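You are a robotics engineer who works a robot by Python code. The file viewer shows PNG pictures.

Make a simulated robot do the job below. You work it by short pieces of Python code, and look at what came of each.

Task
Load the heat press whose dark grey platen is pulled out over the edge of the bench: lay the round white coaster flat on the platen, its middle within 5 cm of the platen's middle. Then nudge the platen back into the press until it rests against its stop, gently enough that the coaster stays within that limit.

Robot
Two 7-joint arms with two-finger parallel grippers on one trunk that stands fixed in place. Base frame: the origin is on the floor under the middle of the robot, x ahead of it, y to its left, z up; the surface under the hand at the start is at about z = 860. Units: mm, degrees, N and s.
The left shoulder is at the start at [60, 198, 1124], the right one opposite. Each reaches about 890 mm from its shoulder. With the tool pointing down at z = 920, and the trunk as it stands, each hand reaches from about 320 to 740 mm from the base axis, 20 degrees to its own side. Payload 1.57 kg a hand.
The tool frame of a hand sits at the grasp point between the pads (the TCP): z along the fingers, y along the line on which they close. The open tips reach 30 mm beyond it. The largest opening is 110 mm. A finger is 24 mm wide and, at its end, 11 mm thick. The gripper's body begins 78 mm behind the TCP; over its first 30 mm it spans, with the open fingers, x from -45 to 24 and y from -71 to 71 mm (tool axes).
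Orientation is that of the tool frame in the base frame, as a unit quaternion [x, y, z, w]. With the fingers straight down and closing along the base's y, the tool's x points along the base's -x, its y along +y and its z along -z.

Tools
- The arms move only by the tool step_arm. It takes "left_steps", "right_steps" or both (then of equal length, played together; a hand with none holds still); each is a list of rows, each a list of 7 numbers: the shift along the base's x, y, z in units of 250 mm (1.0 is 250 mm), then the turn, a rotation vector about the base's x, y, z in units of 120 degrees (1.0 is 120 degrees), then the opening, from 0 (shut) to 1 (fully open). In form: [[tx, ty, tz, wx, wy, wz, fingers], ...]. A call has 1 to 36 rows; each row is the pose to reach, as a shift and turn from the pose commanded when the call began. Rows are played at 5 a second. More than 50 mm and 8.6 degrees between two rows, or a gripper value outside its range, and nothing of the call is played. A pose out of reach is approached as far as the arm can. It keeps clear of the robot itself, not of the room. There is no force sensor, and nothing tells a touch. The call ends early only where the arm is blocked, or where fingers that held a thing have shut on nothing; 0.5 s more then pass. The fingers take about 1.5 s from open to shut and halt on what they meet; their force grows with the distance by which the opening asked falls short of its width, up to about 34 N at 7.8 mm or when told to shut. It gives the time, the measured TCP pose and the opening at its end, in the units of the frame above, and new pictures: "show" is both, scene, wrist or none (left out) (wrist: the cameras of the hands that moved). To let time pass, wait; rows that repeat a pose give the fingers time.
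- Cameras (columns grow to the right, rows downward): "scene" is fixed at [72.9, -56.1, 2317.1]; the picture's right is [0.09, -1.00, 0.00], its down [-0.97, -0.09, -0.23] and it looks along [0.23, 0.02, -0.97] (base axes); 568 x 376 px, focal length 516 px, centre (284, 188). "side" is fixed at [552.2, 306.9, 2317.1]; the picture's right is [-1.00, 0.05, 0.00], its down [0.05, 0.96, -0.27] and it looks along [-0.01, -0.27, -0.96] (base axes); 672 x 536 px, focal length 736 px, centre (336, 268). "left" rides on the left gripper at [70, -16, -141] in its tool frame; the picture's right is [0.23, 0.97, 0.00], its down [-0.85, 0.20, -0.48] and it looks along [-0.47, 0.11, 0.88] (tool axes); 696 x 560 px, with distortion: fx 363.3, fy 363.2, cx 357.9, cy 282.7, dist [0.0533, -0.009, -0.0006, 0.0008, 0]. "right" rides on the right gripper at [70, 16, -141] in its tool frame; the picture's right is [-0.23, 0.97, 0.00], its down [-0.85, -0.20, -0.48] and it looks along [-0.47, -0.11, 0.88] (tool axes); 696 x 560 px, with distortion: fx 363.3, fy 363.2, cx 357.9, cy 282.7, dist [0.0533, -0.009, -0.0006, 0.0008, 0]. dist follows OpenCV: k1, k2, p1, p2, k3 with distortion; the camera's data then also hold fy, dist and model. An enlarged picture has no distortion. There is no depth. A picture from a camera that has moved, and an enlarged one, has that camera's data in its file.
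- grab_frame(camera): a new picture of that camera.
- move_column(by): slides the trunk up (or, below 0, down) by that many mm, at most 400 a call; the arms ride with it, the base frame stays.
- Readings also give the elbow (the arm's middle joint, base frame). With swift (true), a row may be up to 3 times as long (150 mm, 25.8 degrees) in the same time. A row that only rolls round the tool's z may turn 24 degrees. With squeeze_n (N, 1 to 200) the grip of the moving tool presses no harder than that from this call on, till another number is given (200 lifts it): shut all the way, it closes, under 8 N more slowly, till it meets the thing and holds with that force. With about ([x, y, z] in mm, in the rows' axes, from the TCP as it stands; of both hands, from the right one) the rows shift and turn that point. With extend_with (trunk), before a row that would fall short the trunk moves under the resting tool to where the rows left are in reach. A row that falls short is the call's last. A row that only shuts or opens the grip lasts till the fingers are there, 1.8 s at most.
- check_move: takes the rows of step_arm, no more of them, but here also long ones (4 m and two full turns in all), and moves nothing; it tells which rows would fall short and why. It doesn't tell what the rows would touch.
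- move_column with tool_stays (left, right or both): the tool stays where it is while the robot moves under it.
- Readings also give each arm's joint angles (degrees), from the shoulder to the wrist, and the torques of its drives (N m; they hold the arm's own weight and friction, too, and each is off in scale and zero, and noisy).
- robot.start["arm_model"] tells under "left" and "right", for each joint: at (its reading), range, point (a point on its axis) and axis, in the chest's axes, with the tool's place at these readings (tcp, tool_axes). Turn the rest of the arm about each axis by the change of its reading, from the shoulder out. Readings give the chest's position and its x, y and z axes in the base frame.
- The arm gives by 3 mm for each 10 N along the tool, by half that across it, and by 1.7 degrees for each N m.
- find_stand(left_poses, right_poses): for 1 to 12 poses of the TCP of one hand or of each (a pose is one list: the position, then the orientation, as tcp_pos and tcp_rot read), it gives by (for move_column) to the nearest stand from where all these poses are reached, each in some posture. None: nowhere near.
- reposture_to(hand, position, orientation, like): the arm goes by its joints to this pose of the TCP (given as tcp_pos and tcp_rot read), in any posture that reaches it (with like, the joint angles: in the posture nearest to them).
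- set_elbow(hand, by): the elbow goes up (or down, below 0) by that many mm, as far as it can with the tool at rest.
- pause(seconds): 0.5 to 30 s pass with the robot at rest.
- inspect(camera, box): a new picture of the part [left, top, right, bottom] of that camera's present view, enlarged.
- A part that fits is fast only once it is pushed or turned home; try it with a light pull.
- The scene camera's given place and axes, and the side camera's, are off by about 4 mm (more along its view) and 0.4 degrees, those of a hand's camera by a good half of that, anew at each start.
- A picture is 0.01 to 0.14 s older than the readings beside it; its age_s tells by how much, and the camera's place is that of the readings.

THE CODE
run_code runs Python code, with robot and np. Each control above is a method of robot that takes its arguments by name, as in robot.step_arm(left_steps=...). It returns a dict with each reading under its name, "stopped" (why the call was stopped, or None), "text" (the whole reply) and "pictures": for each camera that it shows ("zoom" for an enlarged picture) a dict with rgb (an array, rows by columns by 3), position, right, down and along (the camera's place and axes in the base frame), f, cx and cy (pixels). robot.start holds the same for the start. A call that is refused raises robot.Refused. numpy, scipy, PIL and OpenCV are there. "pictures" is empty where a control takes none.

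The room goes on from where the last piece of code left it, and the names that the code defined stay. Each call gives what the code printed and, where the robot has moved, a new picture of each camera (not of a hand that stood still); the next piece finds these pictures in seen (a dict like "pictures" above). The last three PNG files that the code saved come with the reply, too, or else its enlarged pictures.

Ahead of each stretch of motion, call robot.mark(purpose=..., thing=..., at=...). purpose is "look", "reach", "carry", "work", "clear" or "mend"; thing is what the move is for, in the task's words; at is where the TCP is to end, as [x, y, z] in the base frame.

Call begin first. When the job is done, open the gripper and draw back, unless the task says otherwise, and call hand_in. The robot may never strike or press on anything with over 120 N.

Request:
begin()

```text
The code runs in /workdir/runs/start0.
time_s: 0.0
left_tcp_pos: [510.9, 153.9, 1143.7]
left_tcp_rot: [-0.001, 1.0, 0.0, 0.0]
left_finger_gap: 109.8
left_joint angles: [-47.6, 23.2, -41.5, 85.2, -4.8, 79.8, 9.1]
left_joint torques: [-3.76, -7.81, 0.51, -7.72, -0.03, 0.06, -0.02]
left_elbow: [177.1, 205.2, 1412.1]
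right_tcp_pos: [375.9, -267.2, 1143.4]
right_tcp_rot: [0.0, 1.0, 0.0, 0.0]
right_finger_gap: 109.8
right_joint angles: [-2.8, -10.2, 1.6, 112.8, -20.1, 79.6, 8.4]
right_joint torques: [-1.7, -3.62, 3.13, -8.62, 0.01, 0.2, -0.02]
right_elbow: [41.8, -304.1, 1413.0]
trunk travel left (down, up): [-572.0, 18.0]
chest position: [1.5, -0.8, 1123.8]
chest axes: [[1.0, 0.0, -0.0012], [0.0, 1.0, 0.0004], [0.0012, -0.0004, 1.0]]
at 0 s; pictures: scene, right, left, side
```

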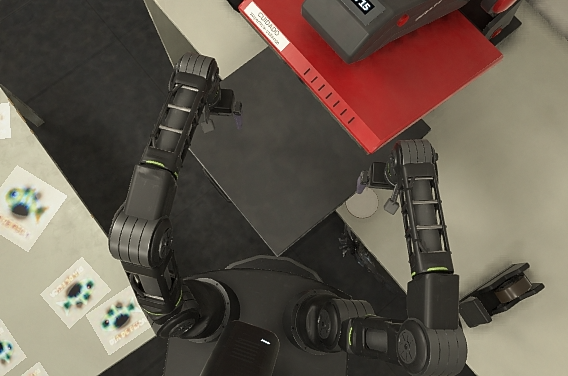

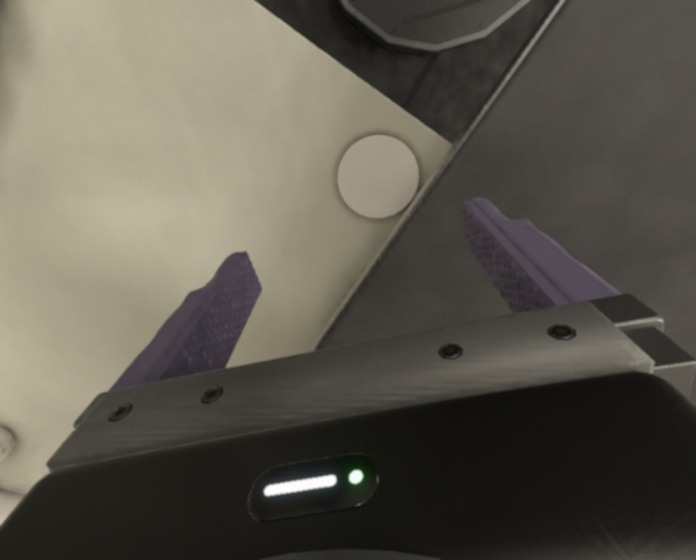

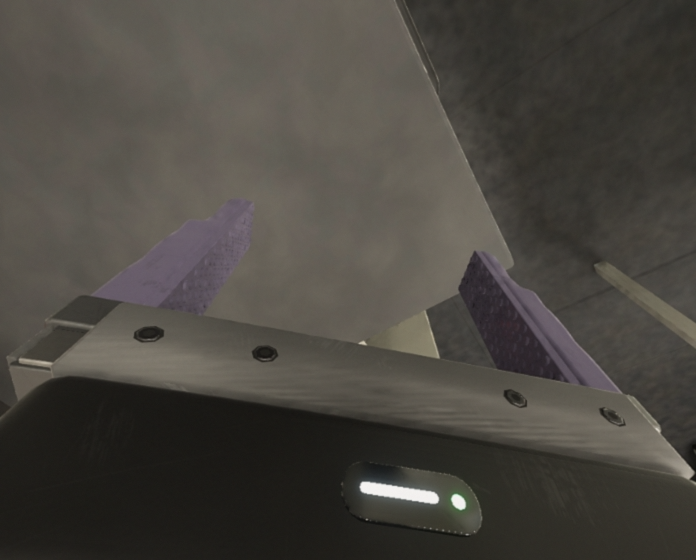

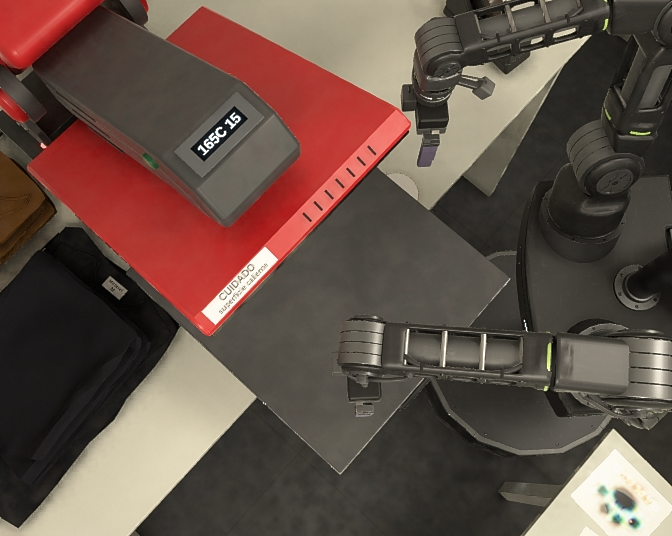

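```python
from PIL import Image
import cv2, json
S=robot.start
print({k:(v if k not in('pictures','text') else None) for k,v in S.items()})
for k,p in S['pictures'].items():
    print(k,{a:b for a,b in p.items() if a!='rgb'})
    Image.fromarray(p['rgb']).save('/tmp/%s0.bmp'%k)
z1=robot.inspect(camera='scene',box=[150,20,450,280])
z2=robot.inspect(camera='side',box=[100,130,540,500])
```

```text
{'stopped': None, 'text': None, 'time_s': 0.0, 'left_tcp_pos': [510.9, 153.9, 1143.7], 'left_tcp_rot': [-0.001, 1.0, 0.0, 0.0], 'left_finger_gap': 109.8, 'left_joint angles': [-47.6, 23.2, -41.5, 85.2, -4.8, 79.8, 9.1], 'left_joint torques': [-3.76, -7.81, 0.51, -7.72, -0.03, 0.06, -0.02], 'left_elbow': [177.1, 205.2, 1412.1], 'right_tcp_pos': [375.9, -267.2, 1143.4], 'right_tcp_rot': [0.0, 1.0, 0.0, 0.0], 'right_finger_gap': 109.8, 'right_joint angles': [-2.8, -10.2, 1.6, 112.8, -20.1, 79.6, 8.4], 'right_joint torques': [-1.7, -3.62, 3.13, -8.62, 0.01, 0.2, -0.02], 'right_elbow': [41.8, -304.1, 1413.0], 'trunk travel left (down, up)': [-572.0, 18.0], 'chest position': [1.5, -0.8, 1123.8], 'chest axes': [[1.0, 0.0, -0.0012], [0.0, 1.0, 0.0004], [0.0012, -0.0004, 1.0]], 'pictures': None, 'arm_model': {'left': {'at': [-47.63, 23.23, -41.46, 85.25, -4.8, 79.82, 9.13], 'range': [[-129.0, 129.0], [-84.0, 118.0], [-147.0, 147.0], [2.0, 147.0], [-164.0, 164.0], [-81.0, 81.0], [-172.0, 172.0]], 'point': [[58.8, 143.8, -150.3], [58.6, 198.9, 0.2], [83.1, 202.7, 89.3], [174.5, 205.9, 287.8], [285.4, 191.2, 304.5], [506.9, 155.6, 264.8], [507.1, 155.6, 194.8]], 'axis': [[-0.0011, 0.3433, 0.9393], [0.7391, 0.6329, -0.2304], [-0.2646, -0.0418, -0.9635], [0.1437, 0.9862, -0.0822], [-0.9723, 0.1562, 0.1742], [0.1587, 0.9873, 0.0001], [-0.0026, 0.0003, 1.0]], 'slides': [False, False, False, False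, False, False, False], 'tcp': [507.5, 155.5, 21.8], 'tool_axes': [[-1.0, -0.0001, -0.0026], [-0.0001, 1.0, -0.0003], [0.0026, -0.0003, -1.0]]}, 'right': {'at': [-2.77, -10.15, 1.56, 112.78, -20.06, 79.58, 8.35], 'range': [[-129.0, 129.0], [-84.0, 118.0], [-147.0, 147.0], [2.0, 147.0], [-164.0, 164.0], [-81.0, 81.0], [-172.0, 172.0]], 'point': [[58.8, -143.1, -150.2], [58.6, -198.0, 0.4], [42.3, -229.9, 85.6], [39.5, -303.9, 291.2], [151.6, -300.0, 305.3], [373.4, -267.4, 264.4], [373.5, -267.5, 194.4]], 'axis': [[0.0011, 0.3425, -0.9395], [-0.0488, 0.9384, 0.3421], [-0.1772, -0.3452, 0.9217], [-0.0756, 0.9385, 0.337], [0.9733, 0.1429, -0.1795], [-0.1453, 0.9894, -0.0006], [0.0014, -0.0004, -1.0]], 'slides': [False, False, False, False, False, False, False], 'tcp': [373.7, -267.5, 21.4], 'tool_axes': [[-1.0, -0.0001, -0.0014], [-0.0001, 1.0, -0.0004], [0.0014, -0.0004, -1.0]]}}}
scene {'position': array([  72.9,  -56.1, 2317.1]), 'right': array([ 0.0944, -0.9955,  0.    ]), 'down': array([-0.968 , -0.0918, -0.2334]), 'along': array([ 0.2324,  0.022 , -0.9724]), 'f': 516.5, 'cx': 284.0, 'cy': 188.0, 'age_s': 0.051}
right {'position': array([ 305.4, -251.4, 1285.3]), 'right': array([0.2263, 0.9741, 0.0021]), 'down': array([ 0.8558, -0.1999,  0.4772]), 'along': array([ 0.4651, -0.1061, -0.8788]), 'f': 363.3, 'cx': 357.9, 'cy': 282.7, 'fy': 363.2, 'dist': array([ 0.0533, -0.009 , -0.0006,  0.0008,  0.    ]), 'model': 'radial', 'age_s': 0.039}
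left {'position': array([ 439.4,  138.6, 1285.5]), 'right': array([-2.268e-01,  9.739e-01,  1.000e-04]), 'down': array([0.855 , 0.199 , 0.4787]), 'along': array([ 0.4662,  0.1087, -0.878 ]), 'f': 363.3, 'cx': 357.9, 'cy': 282.7, 'fy': 363.2, 'dist': array([ 0.0533, -0.009 , -0.0006,  0.0008,  0.    ]), 'model': 'radial', 'age_s': 0.033}
side {'position': array([ 552.2,  306.9, 2317.1]), 'right': array([-0.9987,  0.0506,  0.    ]), 'down': array([ 0.0487,  0.9622, -0.2681]), 'along': array([-0.0136, -0.2678, -0.9634]), 'f': 736.3, 'cx': 336.0, 'cy': 268.0, 'age_s': 0.105}
at 0 s; pictures: 002_zoom.png, 003_zoom.png
```

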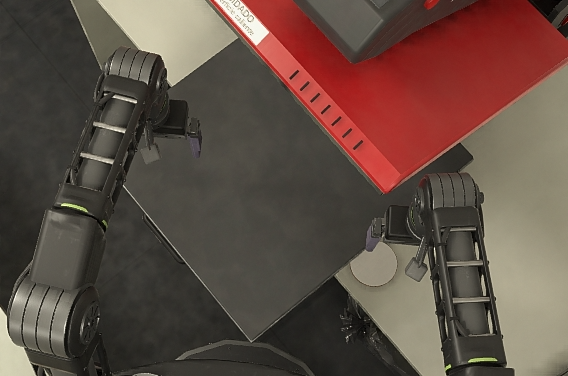

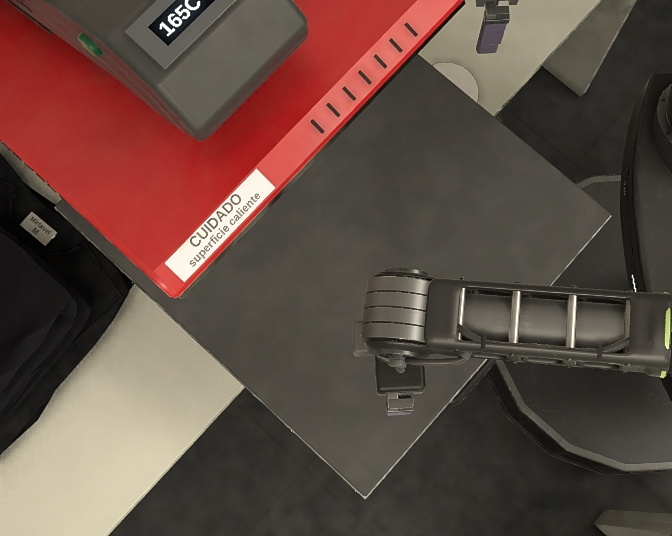

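```python
def ray(p,u,v):
    if 'dist' in p and p.get('dist') is not None:
        K=np.array([[p['f'],0,p['cx']],[0,p['fy'],p['cy']],[0,0,1]])
        x,y=cv2.undistortPoints(np.array([[[u,v]]],float),K,np.array(p['dist']))[0,0]
    else:
        x=(u-p['cx'])/p['f'];y=(v-p['cy'])/p.get('fy',p['f'])
    d=np.array(p['right'])*x+np.array(p['down'])*y+np.array(p['along'])
    return np.array(p['position'],float),d/np.linalg.norm(d)
def atz(p,u,v,z):
    o,d=ray(p,u,v);return o+d*(z-o[2])/d[2]
def tri(*obs):
    A=np.zeros((3,3));b=np.zeros(3);R=[ray(*o) for o in obs]
    for o,d in R:
        M=np.eye(3)-np.outer(d,d);A+=M;b+=M@o
    X=np.linalg.solve(A,b)
    return X,[float(np.linalg.norm(np.cross(X-o,d))) for o,d in R]
def proj(p,X):
    X=np.atleast_2d(X)-np.array(p['position'])
    c=np.stack([X@p['right'],X@p['down'],X@p['along']],1)
    K=np.array([[p['f'],0,p['cx']],[0,p.get('fy',p['f']),p['cy']],[0,0,1]])
    d=np.array(p['dist']) if p.get('dist') is not None else np.zeros(5)
    return cv2.projectPoints(c,np.zeros(3),np.zeros(3),K,d)[0][:,0]
def zoom(cam,box):
    return robot.inspect(camera=cam,box=box)['pictures']['zoom']
P0=S['pictures']
za=zoom('scene',[320,160,420,240])
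zb=zoom('right',[300,90,500,260])
zc=zoom('side',[360,150,480,250])
for z in (za,zb,zc): print({a:b for a,b in z.items() if a!='rgb'},z['rgb'].shape)
```

```text
{'position': array([  72.9,  -56.1, 2317.1]), 'right': array([ 0.0944, -0.9955,  0.    ]), 'down': array([-0.968 , -0.0918, -0.2334]), 'along': array([ 0.2324,  0.022 , -0.9724]), 'f': 2427.7, 'cx': -120.2, 'cy': 131.6, 'age_s': 0.051} (376, 568, 3)
{'position': array([ 305.4, -251.4, 1285.3]), 'right': array([0.2263, 0.9741, 0.0021]), 'down': array([ 0.8558, -0.1999,  0.4772]), 'along': array([ 0.4651, -0.1061, -0.8788]), 'f': 1220.1, 'cx': 208.6, 'cy': 637.3, 'age_s': 0.039} (562, 696, 3)
{'position': array([ 552.2,  306.9, 2317.1]), 'right': array([-0.9987,  0.0506,  0.    ]), 'down': array([ 0.0487,  0.9622, -0.2681]), 'along': array([-0.0136, -0.2678, -0.9634]), 'f': 3946.7, 'cx': -114.2, 'cy': 632.5, 'age_s': 0.105} (536, 672, 3)
at 0 s; pictures: 004_zoom.png, 005_zoom.png, 006_zoom.png
```

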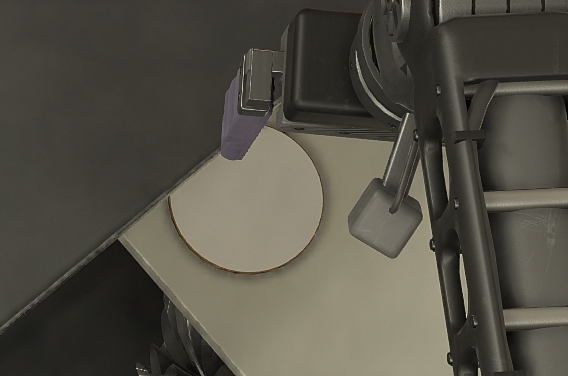

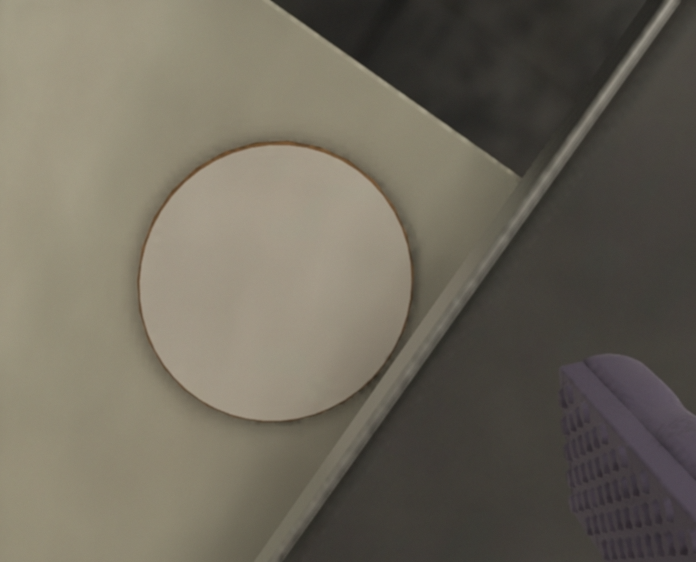

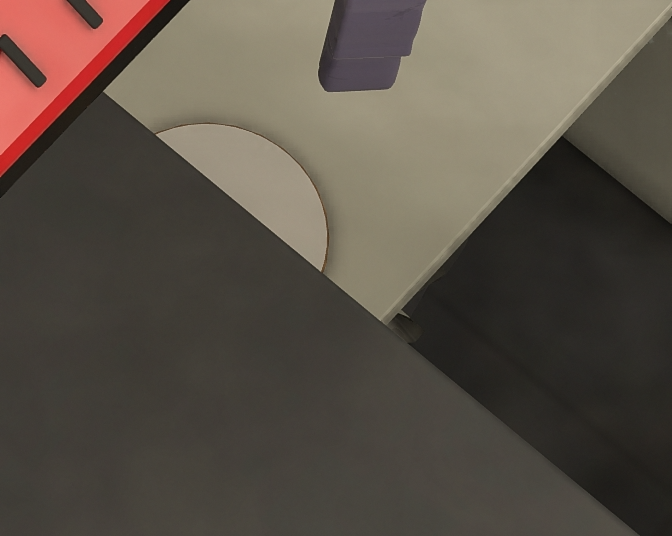

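```python
print('coaster',tri((za,246.5,198),(zb,276,282.5)))
for z in (860,865,870):
    print(z,'scene',[atz(za,*q,z).round(1) for q in [(170,198),(323,198),(246,271)]])
    print(z,'right',[atz(zb,*q,z).round(1) for q in [(140,283),(412,283),(276,144),(276,420)]])
    print(z,'side',[atz(zc,*q,z).round(1) for q in [(208,124),(327,237)]])
print('near corner',tri((P0['scene'],277,256),(P0['side'],510,280)))
zd=zoom('scene',[240,220,320,280])
ze=zoom('side',[460,240,550,320])
zf=zoom('side',[300,410,400,490])
```

```text
coaster (array([ 397.6494078 , -249.04057908,  874.22533871]), [0.16214463119933875, 0.16214463119930092])
860 scene [array([ 396.3, -204.2,  860. ]), array([ 405.1, -297.6,  860. ]), array([ 355.3, -253.3,  860. ])]
860 right [array([ 390.6, -294.4,  860. ]), array([ 411.7, -203.6,  860. ]), array([ 357.6, -240.1,  860. ]), array([ 448.9, -258.8,  860. ])]
860 side [array([ 393.1, -301.2,  860. ]), array([ 349.7, -251. ,  860. ])]
865 scene [array([ 395.1, -203.7,  865. ]), array([ 404. , -296.8,  865. ]), array([ 354.3, -252.7,  865. ])]
865 right [array([ 389.6, -293.9,  865. ]), array([ 410.5, -204.1,  865. ]), array([ 357. , -240.2,  865. ]), array([ 447.2, -258.7,  865. ])]
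865 side [array([ 393.7, -299.1,  865. ]), array([ 350.4, -249.1,  865. ])]
870 scene [array([ 394. , -203.2,  870. ]), array([ 402.8, -296. ,  870. ]), array([ 353.4, -252. ,  870. ])]
870 right [array([ 388.6, -293.4,  870. ]), array([ 409.2, -204.7,  870. ]), array([ 356.4, -240.3,  870. ]), array([ 445.5, -258.6,  870. ])]
870 side [array([ 394.2, -297. ,  870. ]), array([ 351.1, -247.1,  870. ])]
near corner (array([210.12156415, -24.37752129, 984.75703721]), [0.7969424065445896, 0.7969424065446039])
at 0 s; pictures: 007_zoom.png, 008_zoom.png, 009_zoom.png
```

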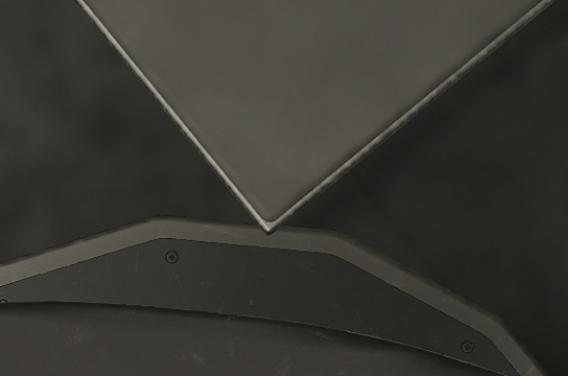

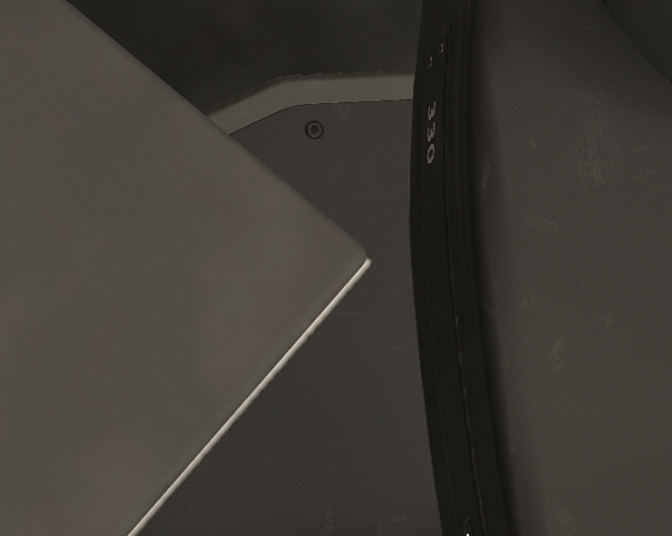

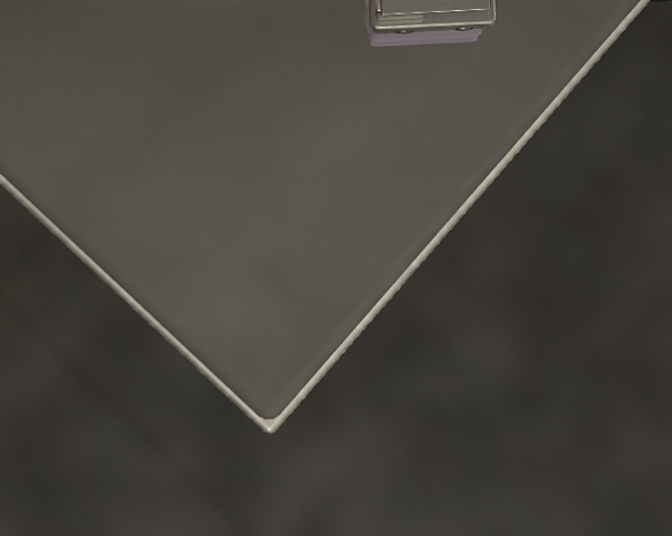

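```python
print('near corner',tri((zd,268,225),(ze,368,260)))
print('left corner',tri((zf,270,424),(P0['left'],513,266)))
zg=zoom('side',[90,230,270,410])
zh=zoom('scene',[170,30,290,130])
zi=zoom('scene',[340,90,460,180])
```

```text
near corner (array([210.54680718, -25.86379495, 986.72673768]), [0.3745272459375167, 0.3745272459375236])
left corner (array([546.4506747 , 306.87794783, 991.02319252]), [1.7584856618263072, 1.7584856618263536])
at 0 s; pictures: 010_zoom.png, 011_zoom.png, 012_zoom.png
```

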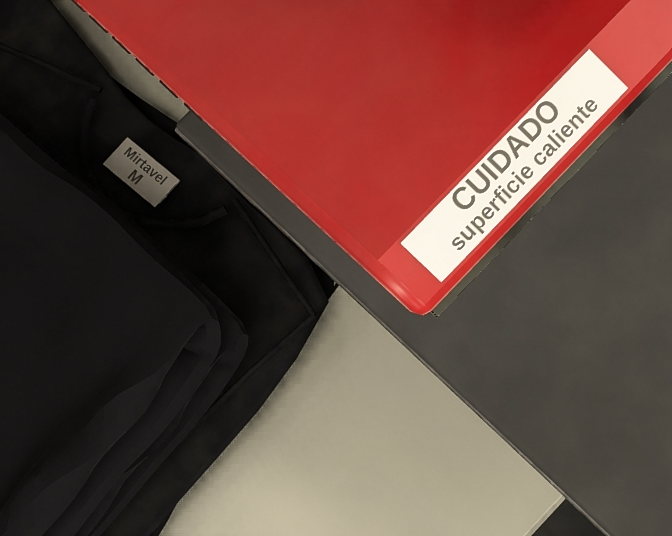

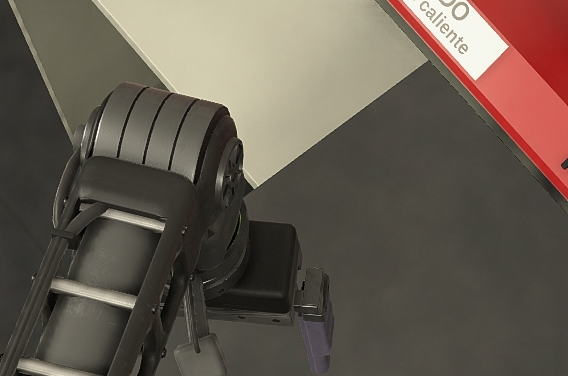

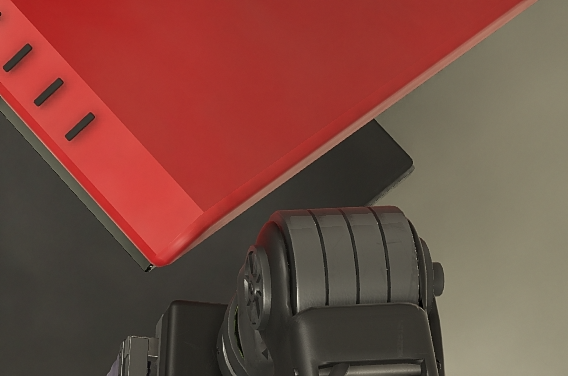

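```python
zj=zoom('scene',[170,130,270,230])
zk=zoom('left',[340,0,560,290])
zl=zoom('side',[370,300,500,430])
```

```text
at 0 s; pictures: 013_zoom.png, 014_zoom.png, 015_zoom.png
```

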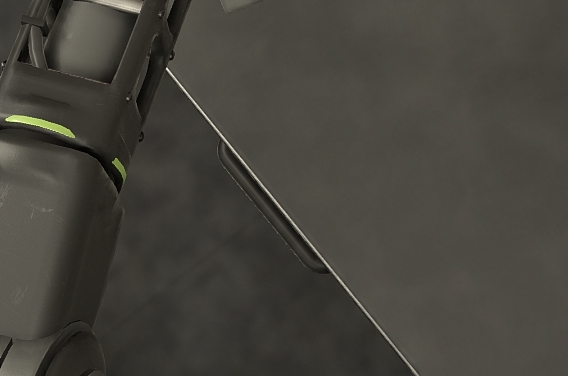

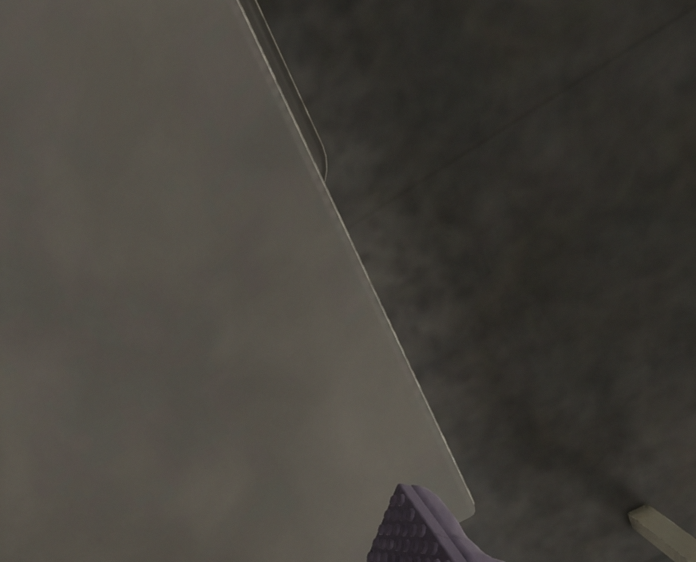

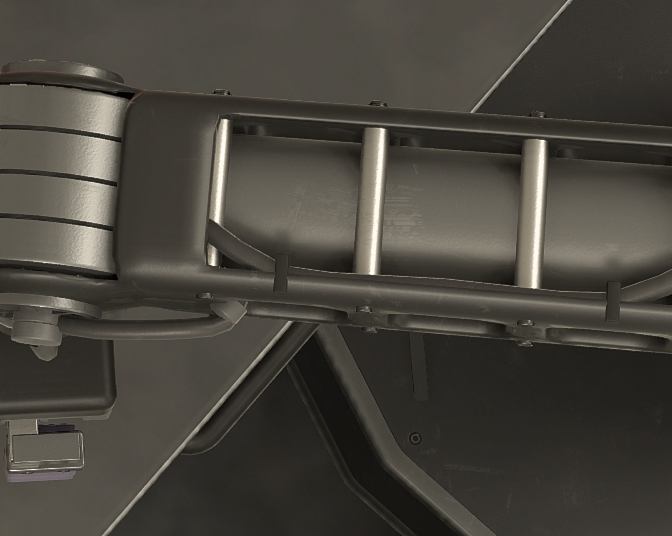

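```python
np.set_printoptions(suppress=True,precision=1)
print('left corner',tri((zf,270,426),(zk,475,515)))
ZP=988
A=atz(ze,368,260,ZP);B=atz(zf,270,426,ZP);C=atz(zg,175,128,ZP);D=atz(zi,413,165,ZP)
print('A',A,atz(zd,268,225,ZP),'B',B,'C',C,'D',D)
for n,(p,q) in dict(AB=(A,B),BC=(B,C),AD=(A,D),DC=(D,C)).items():
    print(n,np.linalg.norm(q-p),np.degrees(np.arctan2((q-p)[1],(q-p)[0])))
print('centre',(A+B+C+D)/4)
print('right edge', [atz(zc,*q,ZP) for q in [(103,92),(637,535)]],[atz(za,*q,ZP) for q in [(0,329),(218,150)]],[atz(zb,*q,ZP) for q in [(680,0),(285,561)]])
print('heat plate corner right (top)',tri((zi,160,262),(P0['side'],410,127)))
print('heat plate label corner',tri((zh,476,80),(zg,627,89)), tri((zh,509,47),(zg,590,50)))
print('heat plate left corner',tri((P0['scene'],238,8),(zg,424,313)))
print('handle left end',tri((zj,219,146),(zl,203,452)),tri((zj,219,146),(zk,326,160)))
print('bench edge',[atz(zc,*q,860) for q in [(385,320),(668,5)]],[atz(za,*q,860) for q in [(119,238),(235,375)]],[atz(zb,*q,860) for q in [(268,0),(520,177)]],atz(zg,563,497,860),atz(zh,250,188,860))
```

```text
left corner (array([546.4, 307.4, 991.4]), [1.7127582112720177, 1.7127582112719053])
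A [210.7 -25.2 988. ] [210.6 -26.2 988. ] B [545.  308.3 988. ] C [926.2 -72.8 988. ] D [ 591.2 -408.3  988. ]
AB 472.2974429853518 44.93572712262464
BC 539.0948058612721 -44.99180639636913
AD 539.939038984734 -45.190031023367524
DC 474.1651362906654 45.037635093659944
centre [568.3 -49.5 988. ]
right edge [array([ 444.3, -262.2,  988. ]), array([267.6, -84.8, 988. ])] [array([ 285.2, -102.7,  988. ]), array([ 397.9, -216.2,  988. ])] [array([ 333.2, -152.6,  988. ]), array([ 444.7, -262.1,  988. ])]
heat plate corner right (top) (array([ 412.9, -204.3, 1278. ]), [2.1962834966407456, 2.1962834966409894])
heat plate label corner (array([ 622.5,    3.6, 1289.9]), [1.45792918519053, 1.4579291851905336]) (array([ 639.1,  -13.9, 1300.8]), [1.567353645132635, 1.5673536451325771])
heat plate left corner (array([ 722. ,  109.4, 1286.1]), [0.5688007824257173, 0.5688007824255833])
handle left end (array([427.2, 201.1, 965. ]), [2.1593240395505267, 2.159324039550485]) (array([427.9, 198.9, 967.4]), [0.04879196181493237, 0.04879196181495222])
bench edge [array([ 329.8, -215.2,  860. ]), array([ 205.2, -343.1,  860. ])] [array([ 368.4, -174.9,  860. ]), array([ 291.2, -250.5,  860. ])] [array([ 316.4, -234.2,  860. ]), array([ 385.8, -163.8,  860. ])] [700.9 155.7 860. ] [740.7 200.5 860. ]
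at 0 s; pictures: none, as the robot has not moved
```

```python
U=np.array([1,-1,0])/2**.5;V=np.array([1,1,0])/2**.5;Z=np.array([0,0,1.])
def uvz(X): X=np.asarray(X);return np.stack([X@U,X@V,X@Z],-1)
def xyz(u,v,z): return u*U+v*V+z*Z
X,e=tri((P0['scene'],502,57),(P0['side'],203,7));print('rear right',uvz(X),e)
print('rear left',uvz(atz(P0['side'],28,168,X[2])))
for q in (A,B,C,D,[400,-250,865]):print(uvz(q))
zm=zoom('side',[375,70,485,180])
zn=zoom('right',[130,220,330,400])
zo=zoom('right',[430,170,630,350])
```

```text
rear right [ 929.3  145.8 1106.1] [0.8826274131882385, 0.8826274131881674]
rear left [ 928.3  587.1 1106.1]
[166.8 131.1 988. ]
[167.3 603.4 988. ]
[706.4 603.5 988. ]
[706.7 129.3 988. ]
[459.6 106.1 865. ]
at 0 s; pictures: 016_zoom.png, 017_zoom.png, 018_zoom.png
```

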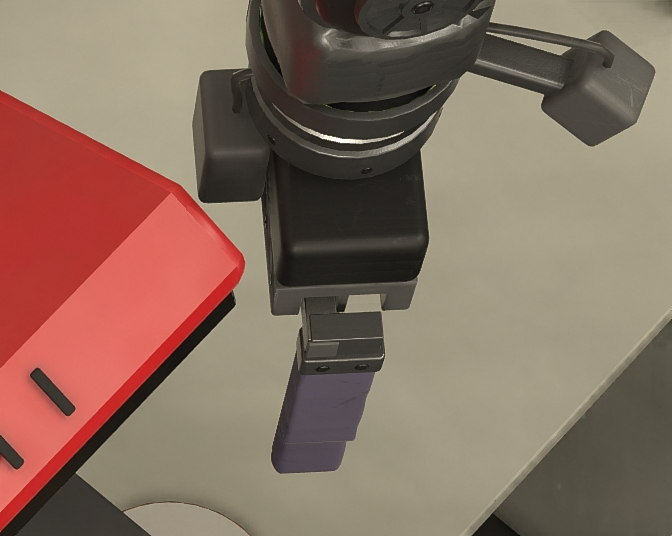

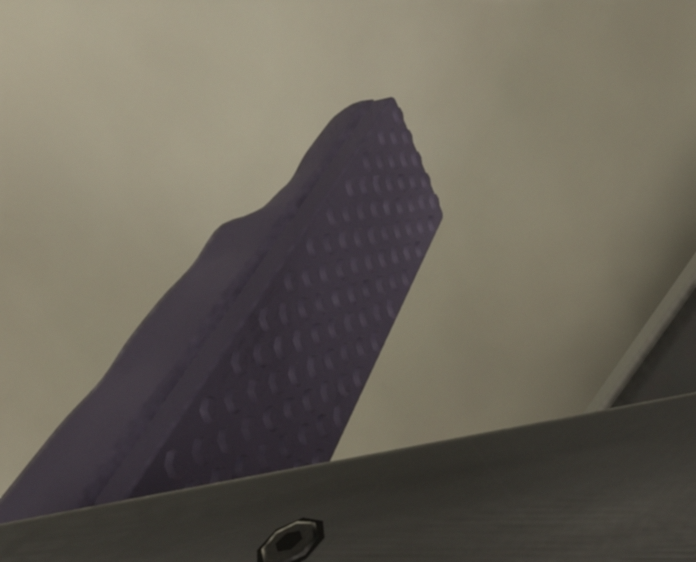

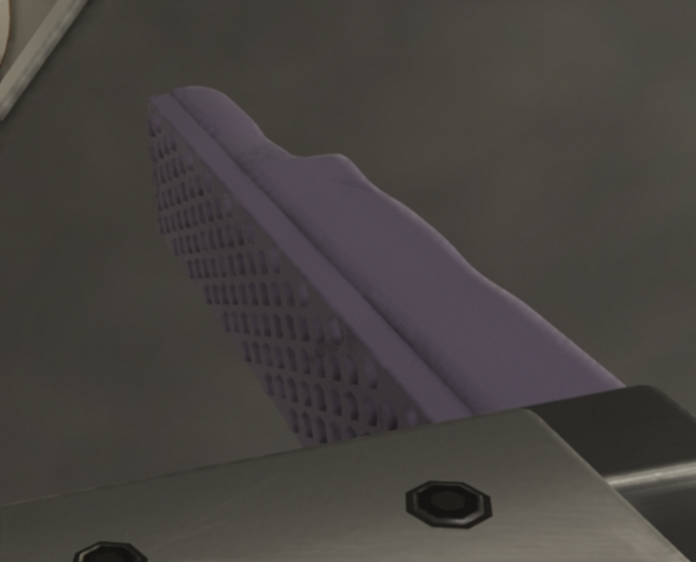

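```python
zp=zoom('scene',[400,0,568,120])
zq=zoom('scene',[400,220,568,350])
zr=zoom('side',[390,0,620,180])
```

```text
at 0 s; pictures: 019_zoom.png, 020_zoom.png, 021_zoom.png
```

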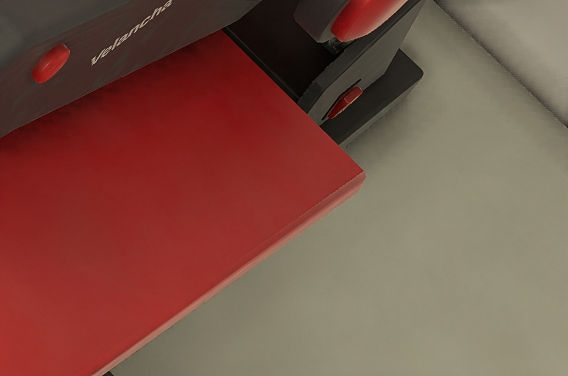

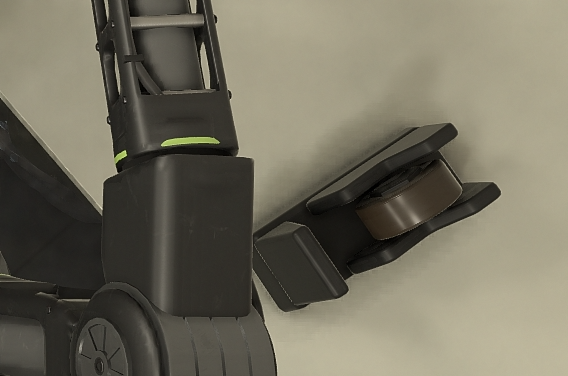

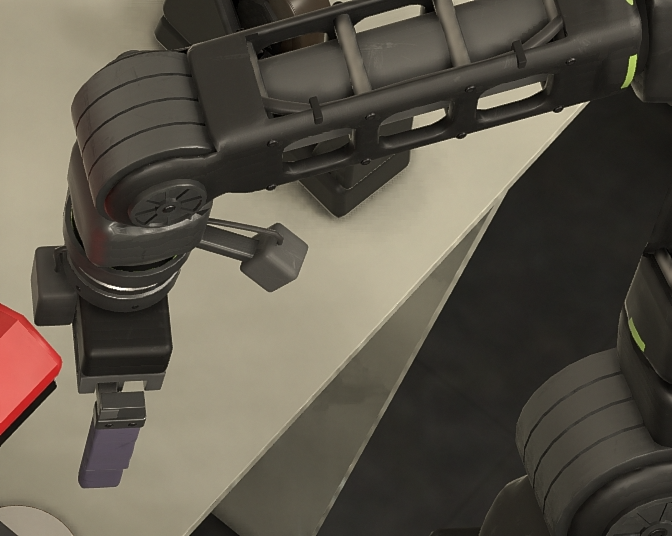

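```python
from scipy.spatial.transform import Rotation as Rot, Slerp
Rr=Rot.from_quat(S['right_tcp_rot']);pr=np.array(S['right_tcp_pos'])
def onplane(p,u,v,n,c):
    o,d=ray(p,u,v);return o+d*((c-o)@n)/(d@n)
ny=Rr.apply([0,1,0])
for z,pts,s in ((zn,[(394,98),(442,215)],-1),(zo,[(149,98),(160,232)],1)):
    for q in pts: print(s,Rr.inv().apply(onplane(z,*q,ny,pr+ny*s*54.9)-pr))
def lean(head,tilt):
    # the wrist leans toward heading `head`; tool x (camera) is on that side
    h=np.array([np.cos(np.radians(head)),np.sin(np.radians(head)),0]);t=np.radians(tilt)
    z=-(h*np.sin(t)+Z*np.cos(t));x=h*np.cos(t)-Z*np.sin(t)
    return Rot.from_matrix(np.stack([x,np.cross(z,x),z],1))
def row(p0,R0,p,R,g): return [*((np.array(p)-p0)/250),*(np.degrees((R*R0.inv()).as_rotvec())/120),g]
TIP=np.array([12,0,30.])
def tcp_for(tip,R): return np.array(tip)-R.apply(TIP)
for tilt in (22,28):
  Rg=lean(225,tilt)
  for hd in (135,155):
    Rp=lean(hd,tilt)
    W=[(tcp_for(xyz(459,100,930),Rg),Rg),(tcp_for(xyz(459,106,861),Rg),Rg),(tcp_for(xyz(440,60,900),Rg),Rg),(tcp_for(xyz(380,60,1030),lean(205,tilt)),lean(205,tilt)),(tcp_for(xyz(370,220,1030),lean(175,tilt)),lean(175,tilt)),(tcp_for(xyz(437,367,990),Rp),Rp)]
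    r=robot.check_move(right_steps=[row(pr,Rr,p,R,1) for p,R in W]);print(tilt,hd,r['text'])
print(r.keys())
```

```text
-1 [ 11.6 -54.9  26.3]
-1 [-10.5 -54.9  26.3]
1 [ 9.8 54.9 33.5]
1 [-13.9  54.9  34.9]
22 135 right hand would fall short: row 4, 5 (row 4: joint 4 at its end (1 is at the shoulder); short by 106.0 mm and 15.0 degrees; another posture of the arm reaches the last pose; with extend_with the robot looks for a place from which the rows are in reach)
22 155 right hand would fall short: row 4, 5 (row 4: joint 4 at its end (1 is at the shoulder); short by 106.0 mm and 15.0 degrees; another posture of the arm reaches the last pose; with extend_with the robot looks for a place from which the rows are in reach)
28 135 right hand would fall short: row 4, 5, 6 (row 4: joint 4 at its end (1 is at the shoulder); short by 129.0 mm and 18.0 degrees; another posture of the arm reaches the last pose; with extend_with the robot looks for a place from which the rows are in reach)
28 155 right hand would fall short: row 4, 5, 6 (row 4: joint 4 at its end (1 is at the shoulder); short by 129.0 mm and 18.0 degrees; another posture of the arm reaches the last pose; with extend_with the robot looks for a place from which the rows are in reach)
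dict_keys(['stopped', 'text', 'right hand would fall short', 'pictures'])
at 0 s; pictures: scene, side
```

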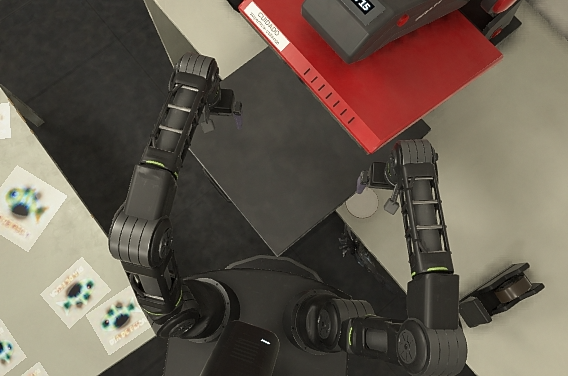

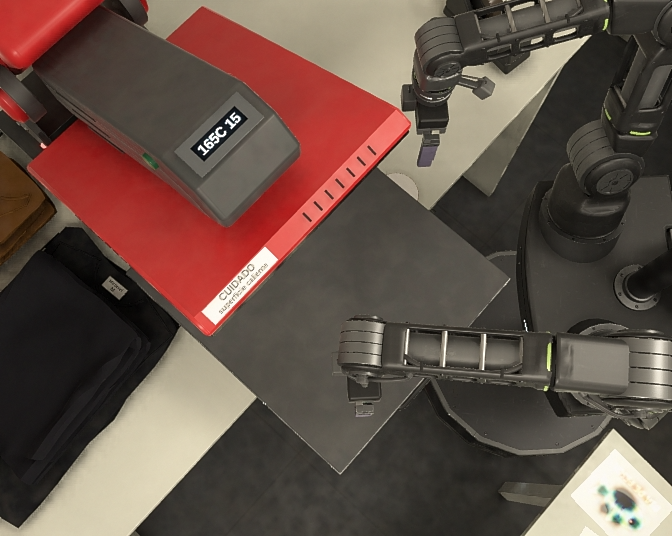

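```python
from scipy.optimize import least_squares
AM=S['arm_model']
CH=np.array(S['chest position']);CA=np.array(S['chest axes']).T
def fk(hand,q,ch=None):
    ch=CH if ch is None else np.array(ch)
    m=AM[hand];R=np.eye(3);t=np.zeros(3);pts=[]
    for i in range(7):
        p=np.array(m['point'][i]);a=np.array(m['axis'][i])
        pts.append(R@p+t)
        Ri=Rot.from_rotvec(a/np.linalg.norm(a)*np.radians(q[i]-m['at'][i])).as_matrix()
        t=t+R@(p-Ri@p);R=R@Ri
    tcp=R@np.array(m['tcp'])+t;Rt=R@np.array(m['tool_axes']).T
    return ch+CA@tcp,Rot.from_matrix(CA@Rt),ch+np.array(pts)@CA.T
def ik(hand,p,R,q0,ch=None):
    rg=np.array(AM[hand]['range']);q0=np.clip(q0,rg[:,0]+.1,rg[:,1]-.1)
    def f(q):
        a,b,_=fk(hand,q,ch);return np.r_[a-p,5*np.degrees((b*R.inv()).as_rotvec()),0.03*(q-q0)]
    s=least_squares(f,q0,bounds=(rg[:,0],rg[:,1]));return s.x,np.linalg.norm(s.fun[:6])
for j4 in (135,140,144,147):
    q=np.array(AM['right']['at']);q[3]=j4;_,_,pts=fk('right',q);print(j4,np.linalg.norm(pts[5]-pts[1]))
print('shoulder uvz',uvz(pts[1]))
# heat plate underside corner
X,e=tri((zi,149,270),(zm,235,303));print('plate under corner',uvz(X),e)
X,e=tri((zi,160,265),(zm,244,268));print('plate red corner',uvz(X),e)
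X,e=tri((zi,203,210),(zm,174,193));print('plate chamfer',uvz(X),e)
for tilt in (18,22,28):
  for hd in (225,240,255,270):
    Rg=lean(hd,tilt)
    for tip in (xyz(459,106,861),xyz(459,70,940),xyz(459,70,1005)):
        p=tcp_for(tip,Rg);w=p-Rg.apply([0,0,243])
        q,e=ik('right',p,Rg,np.array(AM['right']['at']))
        print(tilt,hd,uvz(tip),'wrist',uvz(w),round(np.linalg.norm(w-pts[1])),q,round(e,1))
```

```text
135 313.775590164549
140 288.89563393983354
144 268.610426242157
147 253.19269568469088
shoulder uvz [ 183.1  -98.1 1124.1]
plate under corner [ 434.2  149.5 1265.1] [1.6372643018712514, 1.6372643018712516]
plate red corner [ 435.3  145.7 1281.7] [1.0882018581853565, 1.0882018581853636]
plate chamfer [ 463.   150.5 1303.7] [1.3823360027637501, 1.3823360027638651]
18 225 [459. 106. 861.] wrist [ 459.    33.1 1124.3] 306 [ 27.   10.4   8.9 136.7 -12.9  19.3 -54. ] 0.1
18 225 [459.  70. 940.] wrist [ 459.    -2.9 1203.3] 302 [ -0.4  -6.8 -19.1 137.3  -8.3  35.2 -59.9] 0.0
18 225 [ 459.   70. 1005.] wrist [ 459.    -2.9 1268.3] 326 [ -8.3 -15.2 -20.5 132.6 -12.6  48.4 -52.1] 0.0
18 240 [459. 106. 861.] wrist [ 477.9   35.5 1124.3] 324 [ 31.2  12.4  12.4 133.   -8.8  25.3 -73.2] 0.1
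18 240 [459.  70. 940.] wrist [ 477.9   -0.5 1203.3] 321 [  3.7  -3.8 -16.4 133.6  -3.2  40.3 -79.4] 0.1
18 240 [ 459.   70. 1005.] wrist [ 477.9   -0.5 1268.3] 342 [ -7.  -11.9 -21.1 129.1  -7.9  52.6 -71.3] 0.0
18 255 [459. 106. 861.] wrist [ 495.5   42.8 1124.3] 343 [ 33.5  14.9  15.  129.   -9.1  31.7 -87.5] 0.1
18 255 [459.  70. 940.] wrist [ 495.5    6.8 1203.3] 339 [  8.6  -0.7 -11.9 129.8  -1.4  45.6 -95.4] 0.1
18 255 [ 459.   70. 1005.] wrist [ 495.5    6.8 1268.3] 360 [ -3.2  -8.1 -18.5 125.4  -4.6  57.2 -88.7] 0.0
18 270 [459. 106. 861.] wrist [ 510.6   54.4 1124.3] 361 [ 34.9  17.6  17.4 125.1 -11.6  38.  -99.1] 0.1
18 270 [459.  70. 940.] wrist [ 510.6   18.4 1203.3] 357 [  13.     2.5   -6.9  126.1   -2.1   50.8 -108.5] 0.0
18 270 [ 459.   70. 1005.] wrist [ 510.6   18.4 1268.3] 376 [   1.4   -4.4  -14.2  121.8   -3.5   61.9 -103.9] 0.0
22 225 [459. 106. 861.] wrist [ 459.    14.9 1118.6] 298 [ 36.9   9.8  15.7 138.1  -2.3  16.7 -67.4] 0.1
22 225 [459.  70. 940.] wrist [ 459.   -21.1 1197.6] 296 [ -3.9  -8.5 -25.8 138.6  -3.   33.3 -67.5] 0.1
22 225 [ 459.   70. 1005.] wrist [ 459.   -21.1 1262.6] 318 [-12.  -17.8 -26.5 134.1 -10.9  46.4 -55.7] 0.0
22 240 [459. 106. 861.] wrist [ 482.6   18.  1118.6] 321 [ 38.2  12.2  16.1 133.5   0.1  24.5 -84.7] 0.1
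22 240 [459.  70. 940.] wrist [ 482.6  -18.  1197.6] 319 [  3.8  -4.3 -19.8 134.    3.4  39.9 -88. ] 0.1
22 240 [ 459.   70. 1005.] wrist [ 482.6  -18.  1262.6] 340 [ -9.2 -13.2 -26.2 129.7  -4.3  51.7 -76.5] 0.0
22 255 [459. 106. 861.] wrist [ 504.6   27.1 1118.6] 345 [ 39.   15.3  17.4 128.5  -2.3  32.2 -96.4] 0.1
22 255 [459.  70. 940.] wrist [ 504.6   -8.9 1197.6] 342 [  10.9   -0.3  -13.   129.2    4.6   46.5 -102.9] 0.1
22 255 [ 459.   70. 1005.] wrist [ 504.6   -8.9 1262.6] 361 [ -2.4  -8.  -21.1 125.1   0.1  57.5 -94.6] 0.0
22 270 [459. 106. 861.] wrist [ 523.4   41.6 1118.6] 368 [  39.5   18.6   19.5  123.7   -6.7   39.6 -105.7] 0.1
22 270 [459.  70. 940.] wrist [ 523.4    5.6 1197.6] 363 [  16.4    3.5   -6.6  124.7    2.8   52.6 -114.6] 0.1
22 270 [ 459.   70. 1005.] wrist [ 523.4    5.6 1262.6] 382 [-77.8 -41.1 -74.4 120.6 -38.7  76.  -71. ] 0.0
28 225 [459. 106. 861.] wrist [ 459.   -11.6 1107.7] 290 [ 75.8  13.9  50.6 139.8  -5.6  14.2 -70.8] 0.1
28 225 [459.  70. 940.] wrist [ 459.   -47.6 1186.7] 287 [-17.4 -12.  -43.5 140.3   1.6  31.3 -76.4] 0.1
28 225 [ 459.   70. 1005.] wrist [ 459.   -47.6 1251.7] 308 [-21.5 -23.1 -38.5 136.1 -11.6  44.2 -58.4] 0.0
28 240 [459. 106. 861.] wrist [ 489.4   -7.6 1107.7] 320 [  48.1   12.9   21.2  133.7   13.6   24.9 -102.1] 0.1
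28 240 [459.  70. 940.] wrist [ 489.4  -43.6 1186.7] 317 [   5.7   -4.2  -23.4  134.2   13.7   40.7 -101.4] 0.1
28 240 [ 459.   70. 1005.] wrist [ 489.4  -43.6 1251.7] 336 [-14.2 -15.  -35.4 130.3   0.6  50.9 -83.9] 0.0
28 255 [459. 106. 861.] wrist [ 517.8    4.2 1107.7] 350 [  46.6   16.6   20.7  127.4    6.6   34.1 -108.4] 0.1
28 255 [459.  70. 940.] wrist [ 517.8  -31.8 1186.7] 347 [  15.7    1.   -13.4  128.1   13.1   48.9 -113.7] 0.1
28 255 [ 459.   70. 1005.] wrist [ 517.8  -31.8 1251.7] 364 [-66.3 -39.8 -70.5 124.4 -32.8  66.7 -65.4] 0.0
28 270 [459. 106. 861.] wrist [ 542.1   22.9 1107.7] 379 [  46.    20.8   22.4  121.2   -0.8   42.8 -114. ] 0.1
28 270 [459.  70. 940.] wrist [ 542.1  -13.1 1186.7] 374 [-80.9 -57.3 -82.1 122.3 -50.5  76.  -69.3] 0.0
28 270 [ 459.   70. 1005.] wrist [ 542.1  -13.1 1251.7] 390 [-78.9 -49.2 -74.6 118.7 -39.9  79.4 -70.9] 0.0
at 0 s; pictures: none, as the robot has not moved
```

```python
from scipy.interpolate import PchipInterpolator, CubicSpline
def boxpts(x,y,z,s=12):
    g=[np.linspace(a,b,max(2,int(abs(b-a)/s)+1)) for a,b in (x,y,z)]
    return np.stack(np.meshgrid(*g),-1).reshape(-1,3)
def hand_model(gap,side=1):
    P=[];r=[]
    def add(p,rad):p=np.atleast_2d(p);P.append(p);r.append(np.full(len(p),rad))
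    for s in(1,-1):
        add(boxpts((-12,12),(s*gap/2,s*(gap/2+11)),(0,30)),0);add(boxpts((-12,12),(s*gap/2,s*(gap/2+18)),(-78,0)),0)
    add(boxpts((-45,24),(-71,71),(-108,-78)),0);add(boxpts((-24,24),(-50,50),(-150,-108)),0);add(boxpts((-54,-24),(-22,22),(-165,-100)),0)
    add([[0,0,z] for z in (-170,-190,-210)],40);add([0,0,-243],54);add([78,18,-153],24)
    return np.vstack(P),np.concatenate(r)
def dbox(Q,lo,hi):
    d=np.maximum(np.array(lo)-Q,Q-np.array(hi));return np.linalg.norm(np.maximum(d,0),axis=1)+np.minimum(d.max(1),0)
al=np.radians(21)
def clear(p,R,gap,side=1,other=None,shift=0):
    P,r=hand_model(gap,side);W=R.apply(P)+p;Q=uvz(W)
    out={'platen':(dbox(Q,[167+shift,130,950],[707+shift,604,988])-r).min()}
    du=Q[:,0]-432;dz=Q[:,2]-1263
    L=np.stack([du*np.cos(al)-dz*np.sin(al),Q[:,1],du*np.sin(al)+dz*np.cos(al)],1)
    out['heat']=(dbox(L,[-5,143,0],[530,590,52])-r).min()
    out['bench']=(Q[:,2]-r).min()-860
    if other is not None:
        P2,r2=hand_model(other[2],-side);W2=other[1].apply(P2)+other[0]
        out['other']=(np.linalg.norm(W[:,None]-W2[None],axis=2)-r[:,None]-r2[None]).min()
    return {k:round(float(v)) for k,v in out.items()}
def sm(t): t=np.clip(t,0,1);return t*t*(3-2*t)
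TILT=25;Rg=lean(225,TILT)
tip0=uvz(pr+Rr.apply(TIP));tip1=np.array([459.5,92,920]);print(tip0)
N=12;path=[]
sl=Slerp([0,1],Rot.concatenate([Rr,Rg]))
for i in range(1,N+1):
    t=i/N;R=sl(sm(t/0.85));s=sm(t)
    tp=tip0+(tip1-tip0)*np.array([s,s**3,s])
    path.append((tcp_for(xyz(*tp),R),R));print(tp,clear(*path[-1],110))
rows=[row(pr,Rr,p,R,1) for p,R in path]
print(robot.check_move(right_steps=rows)['text'])
```

```text
[ 446.3   68.4 1113.4]
[ 446.5   68.4 1109.6] {'platen': 122, 'heat': 7, 'bench': 249}
[ 447.2   68.4 1099.1] {'platen': 113, 'heat': 16, 'bench': 238}
[ 448.3   68.5 1083.2] {'platen': 99, 'heat': 23, 'bench': 221}
[ 449.7   68.8 1063.3] {'platen': 82, 'heat': 33, 'bench': 201}
[ 451.2   69.6 1040.7] {'platen': 62, 'heat': 48, 'bench': 178}
[ 452.9   71.3 1016.7] {'platen': 42, 'heat': 67, 'bench': 154}
[454.5  74.1 992.7] {'platen': 26, 'heat': 87, 'bench': 131}
[456.1  78.  970.1] {'platen': 24, 'heat': 103, 'bench': 109}
[457.4  82.6 950.2] {'platen': 24, 'heat': 113, 'bench': 90}
[458.5  87.1 934.3] {'platen': 22, 'heat': 118, 'bench': 74}
[459.2  90.6 923.8] {'platen': 24, 'heat': 118, 'bench': 64}
[459.5  92.  920. ] {'platen': 23, 'heat': 118, 'bench': 60}
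every row is in reach
at 0 s; pictures: scene, side
```

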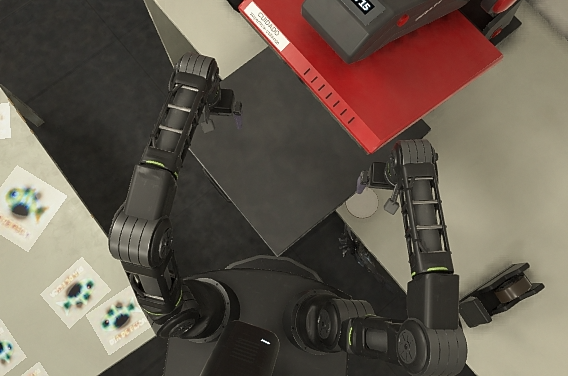

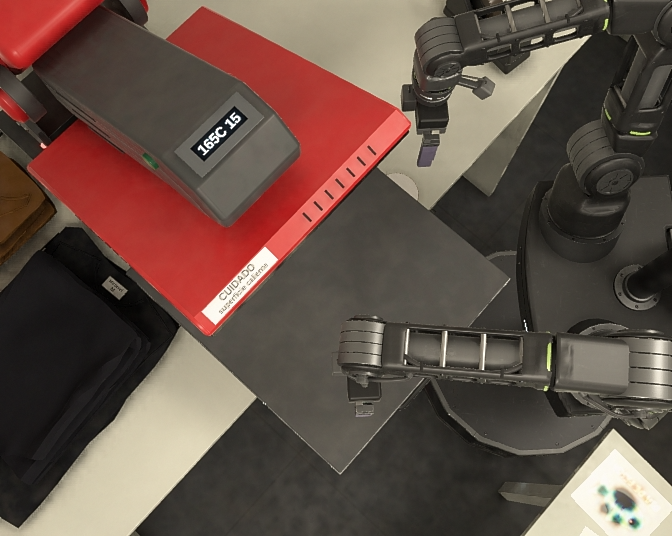

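```python
CMD={'right':(pr,Rr),'left':(np.array(S['left_tcp_pos']),Rot.from_quat(S['left_tcp_rot']))}
def go(hand,path,g,**kw):
    p0,R0=CMD[hand];gs=g if hasattr(g,'__len__') else [g]*len(path)
    r=robot.step_arm(**{hand+'_steps':[[float(x) for x in row(p0,R0,p,R,gi)] for (p,R),gi in zip(path,gs)]},**kw)
    CMD[hand]=path[-1]
    p=np.array(r[hand+'_tcp_pos']);R=Rot.from_quat(r[hand+'_tcp_rot'])
    print(r['text']);print('stopped',r['stopped'],'err uvz',uvz(p-path[-1][0]),'rot err',np.degrees((R*path[-1][1].inv()).as_rotvec()),'tip',uvz(p+R.apply(TIP)))
    return r
robot.mark(purpose='reach',thing='round white coaster',at=[float(x) for x in tcp_for(xyz(459.5,106,861),Rg)])
r1=go('right',path,1)
```

```text
time_s: 3.4
left_tcp_pos: [511.0, 153.7, 1143.5]
left_tcp_rot: [-0.001, 1.0, 0.001, -0.001]
left_finger_gap: 109.8
left_joint angles: [-47.6, 23.3, -41.4, 85.2, -4.8, 79.9, 9.1]
left_joint torques: [-3.86, -7.75, 0.77, -7.5, -0.07, 0.06, 0.01]
left_elbow: [175.7, 206.7, 1409.3]
right_tcp_pos: [388.0, -261.7, 954.1]
right_tcp_rot: [-0.375, 0.902, 0.082, 0.2]
right_finger_gap: 109.8
right_joint angles: [-10.2, -4.0, -32.8, 139.2, 6.1, 27.5, -76.1]
right_joint torques: [-1.61, -3.17, 2.9, -5.92, 0.16, 0.1, 0.03]
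right_elbow: [71.2, -317.7, 1409.1]
right joints allow a turn about the tool's z of: [250.0, -160.0]
trunk travel left (down, up): [-572.0, 18.0]
chest position: [1.4, -0.9, 1123.8]
chest axes: [[1.0, 0.0, -0.0012], [0.0, 1.0, 0.0005], [0.0012, -0.0005, 1.0]]
stopped None err uvz [-0.1 -0.9  1.8] rot err [-0.1 -0.1  0.1] tip [459.5  91.1 921.8]
at 3 s; pictures: scene, right, side
```

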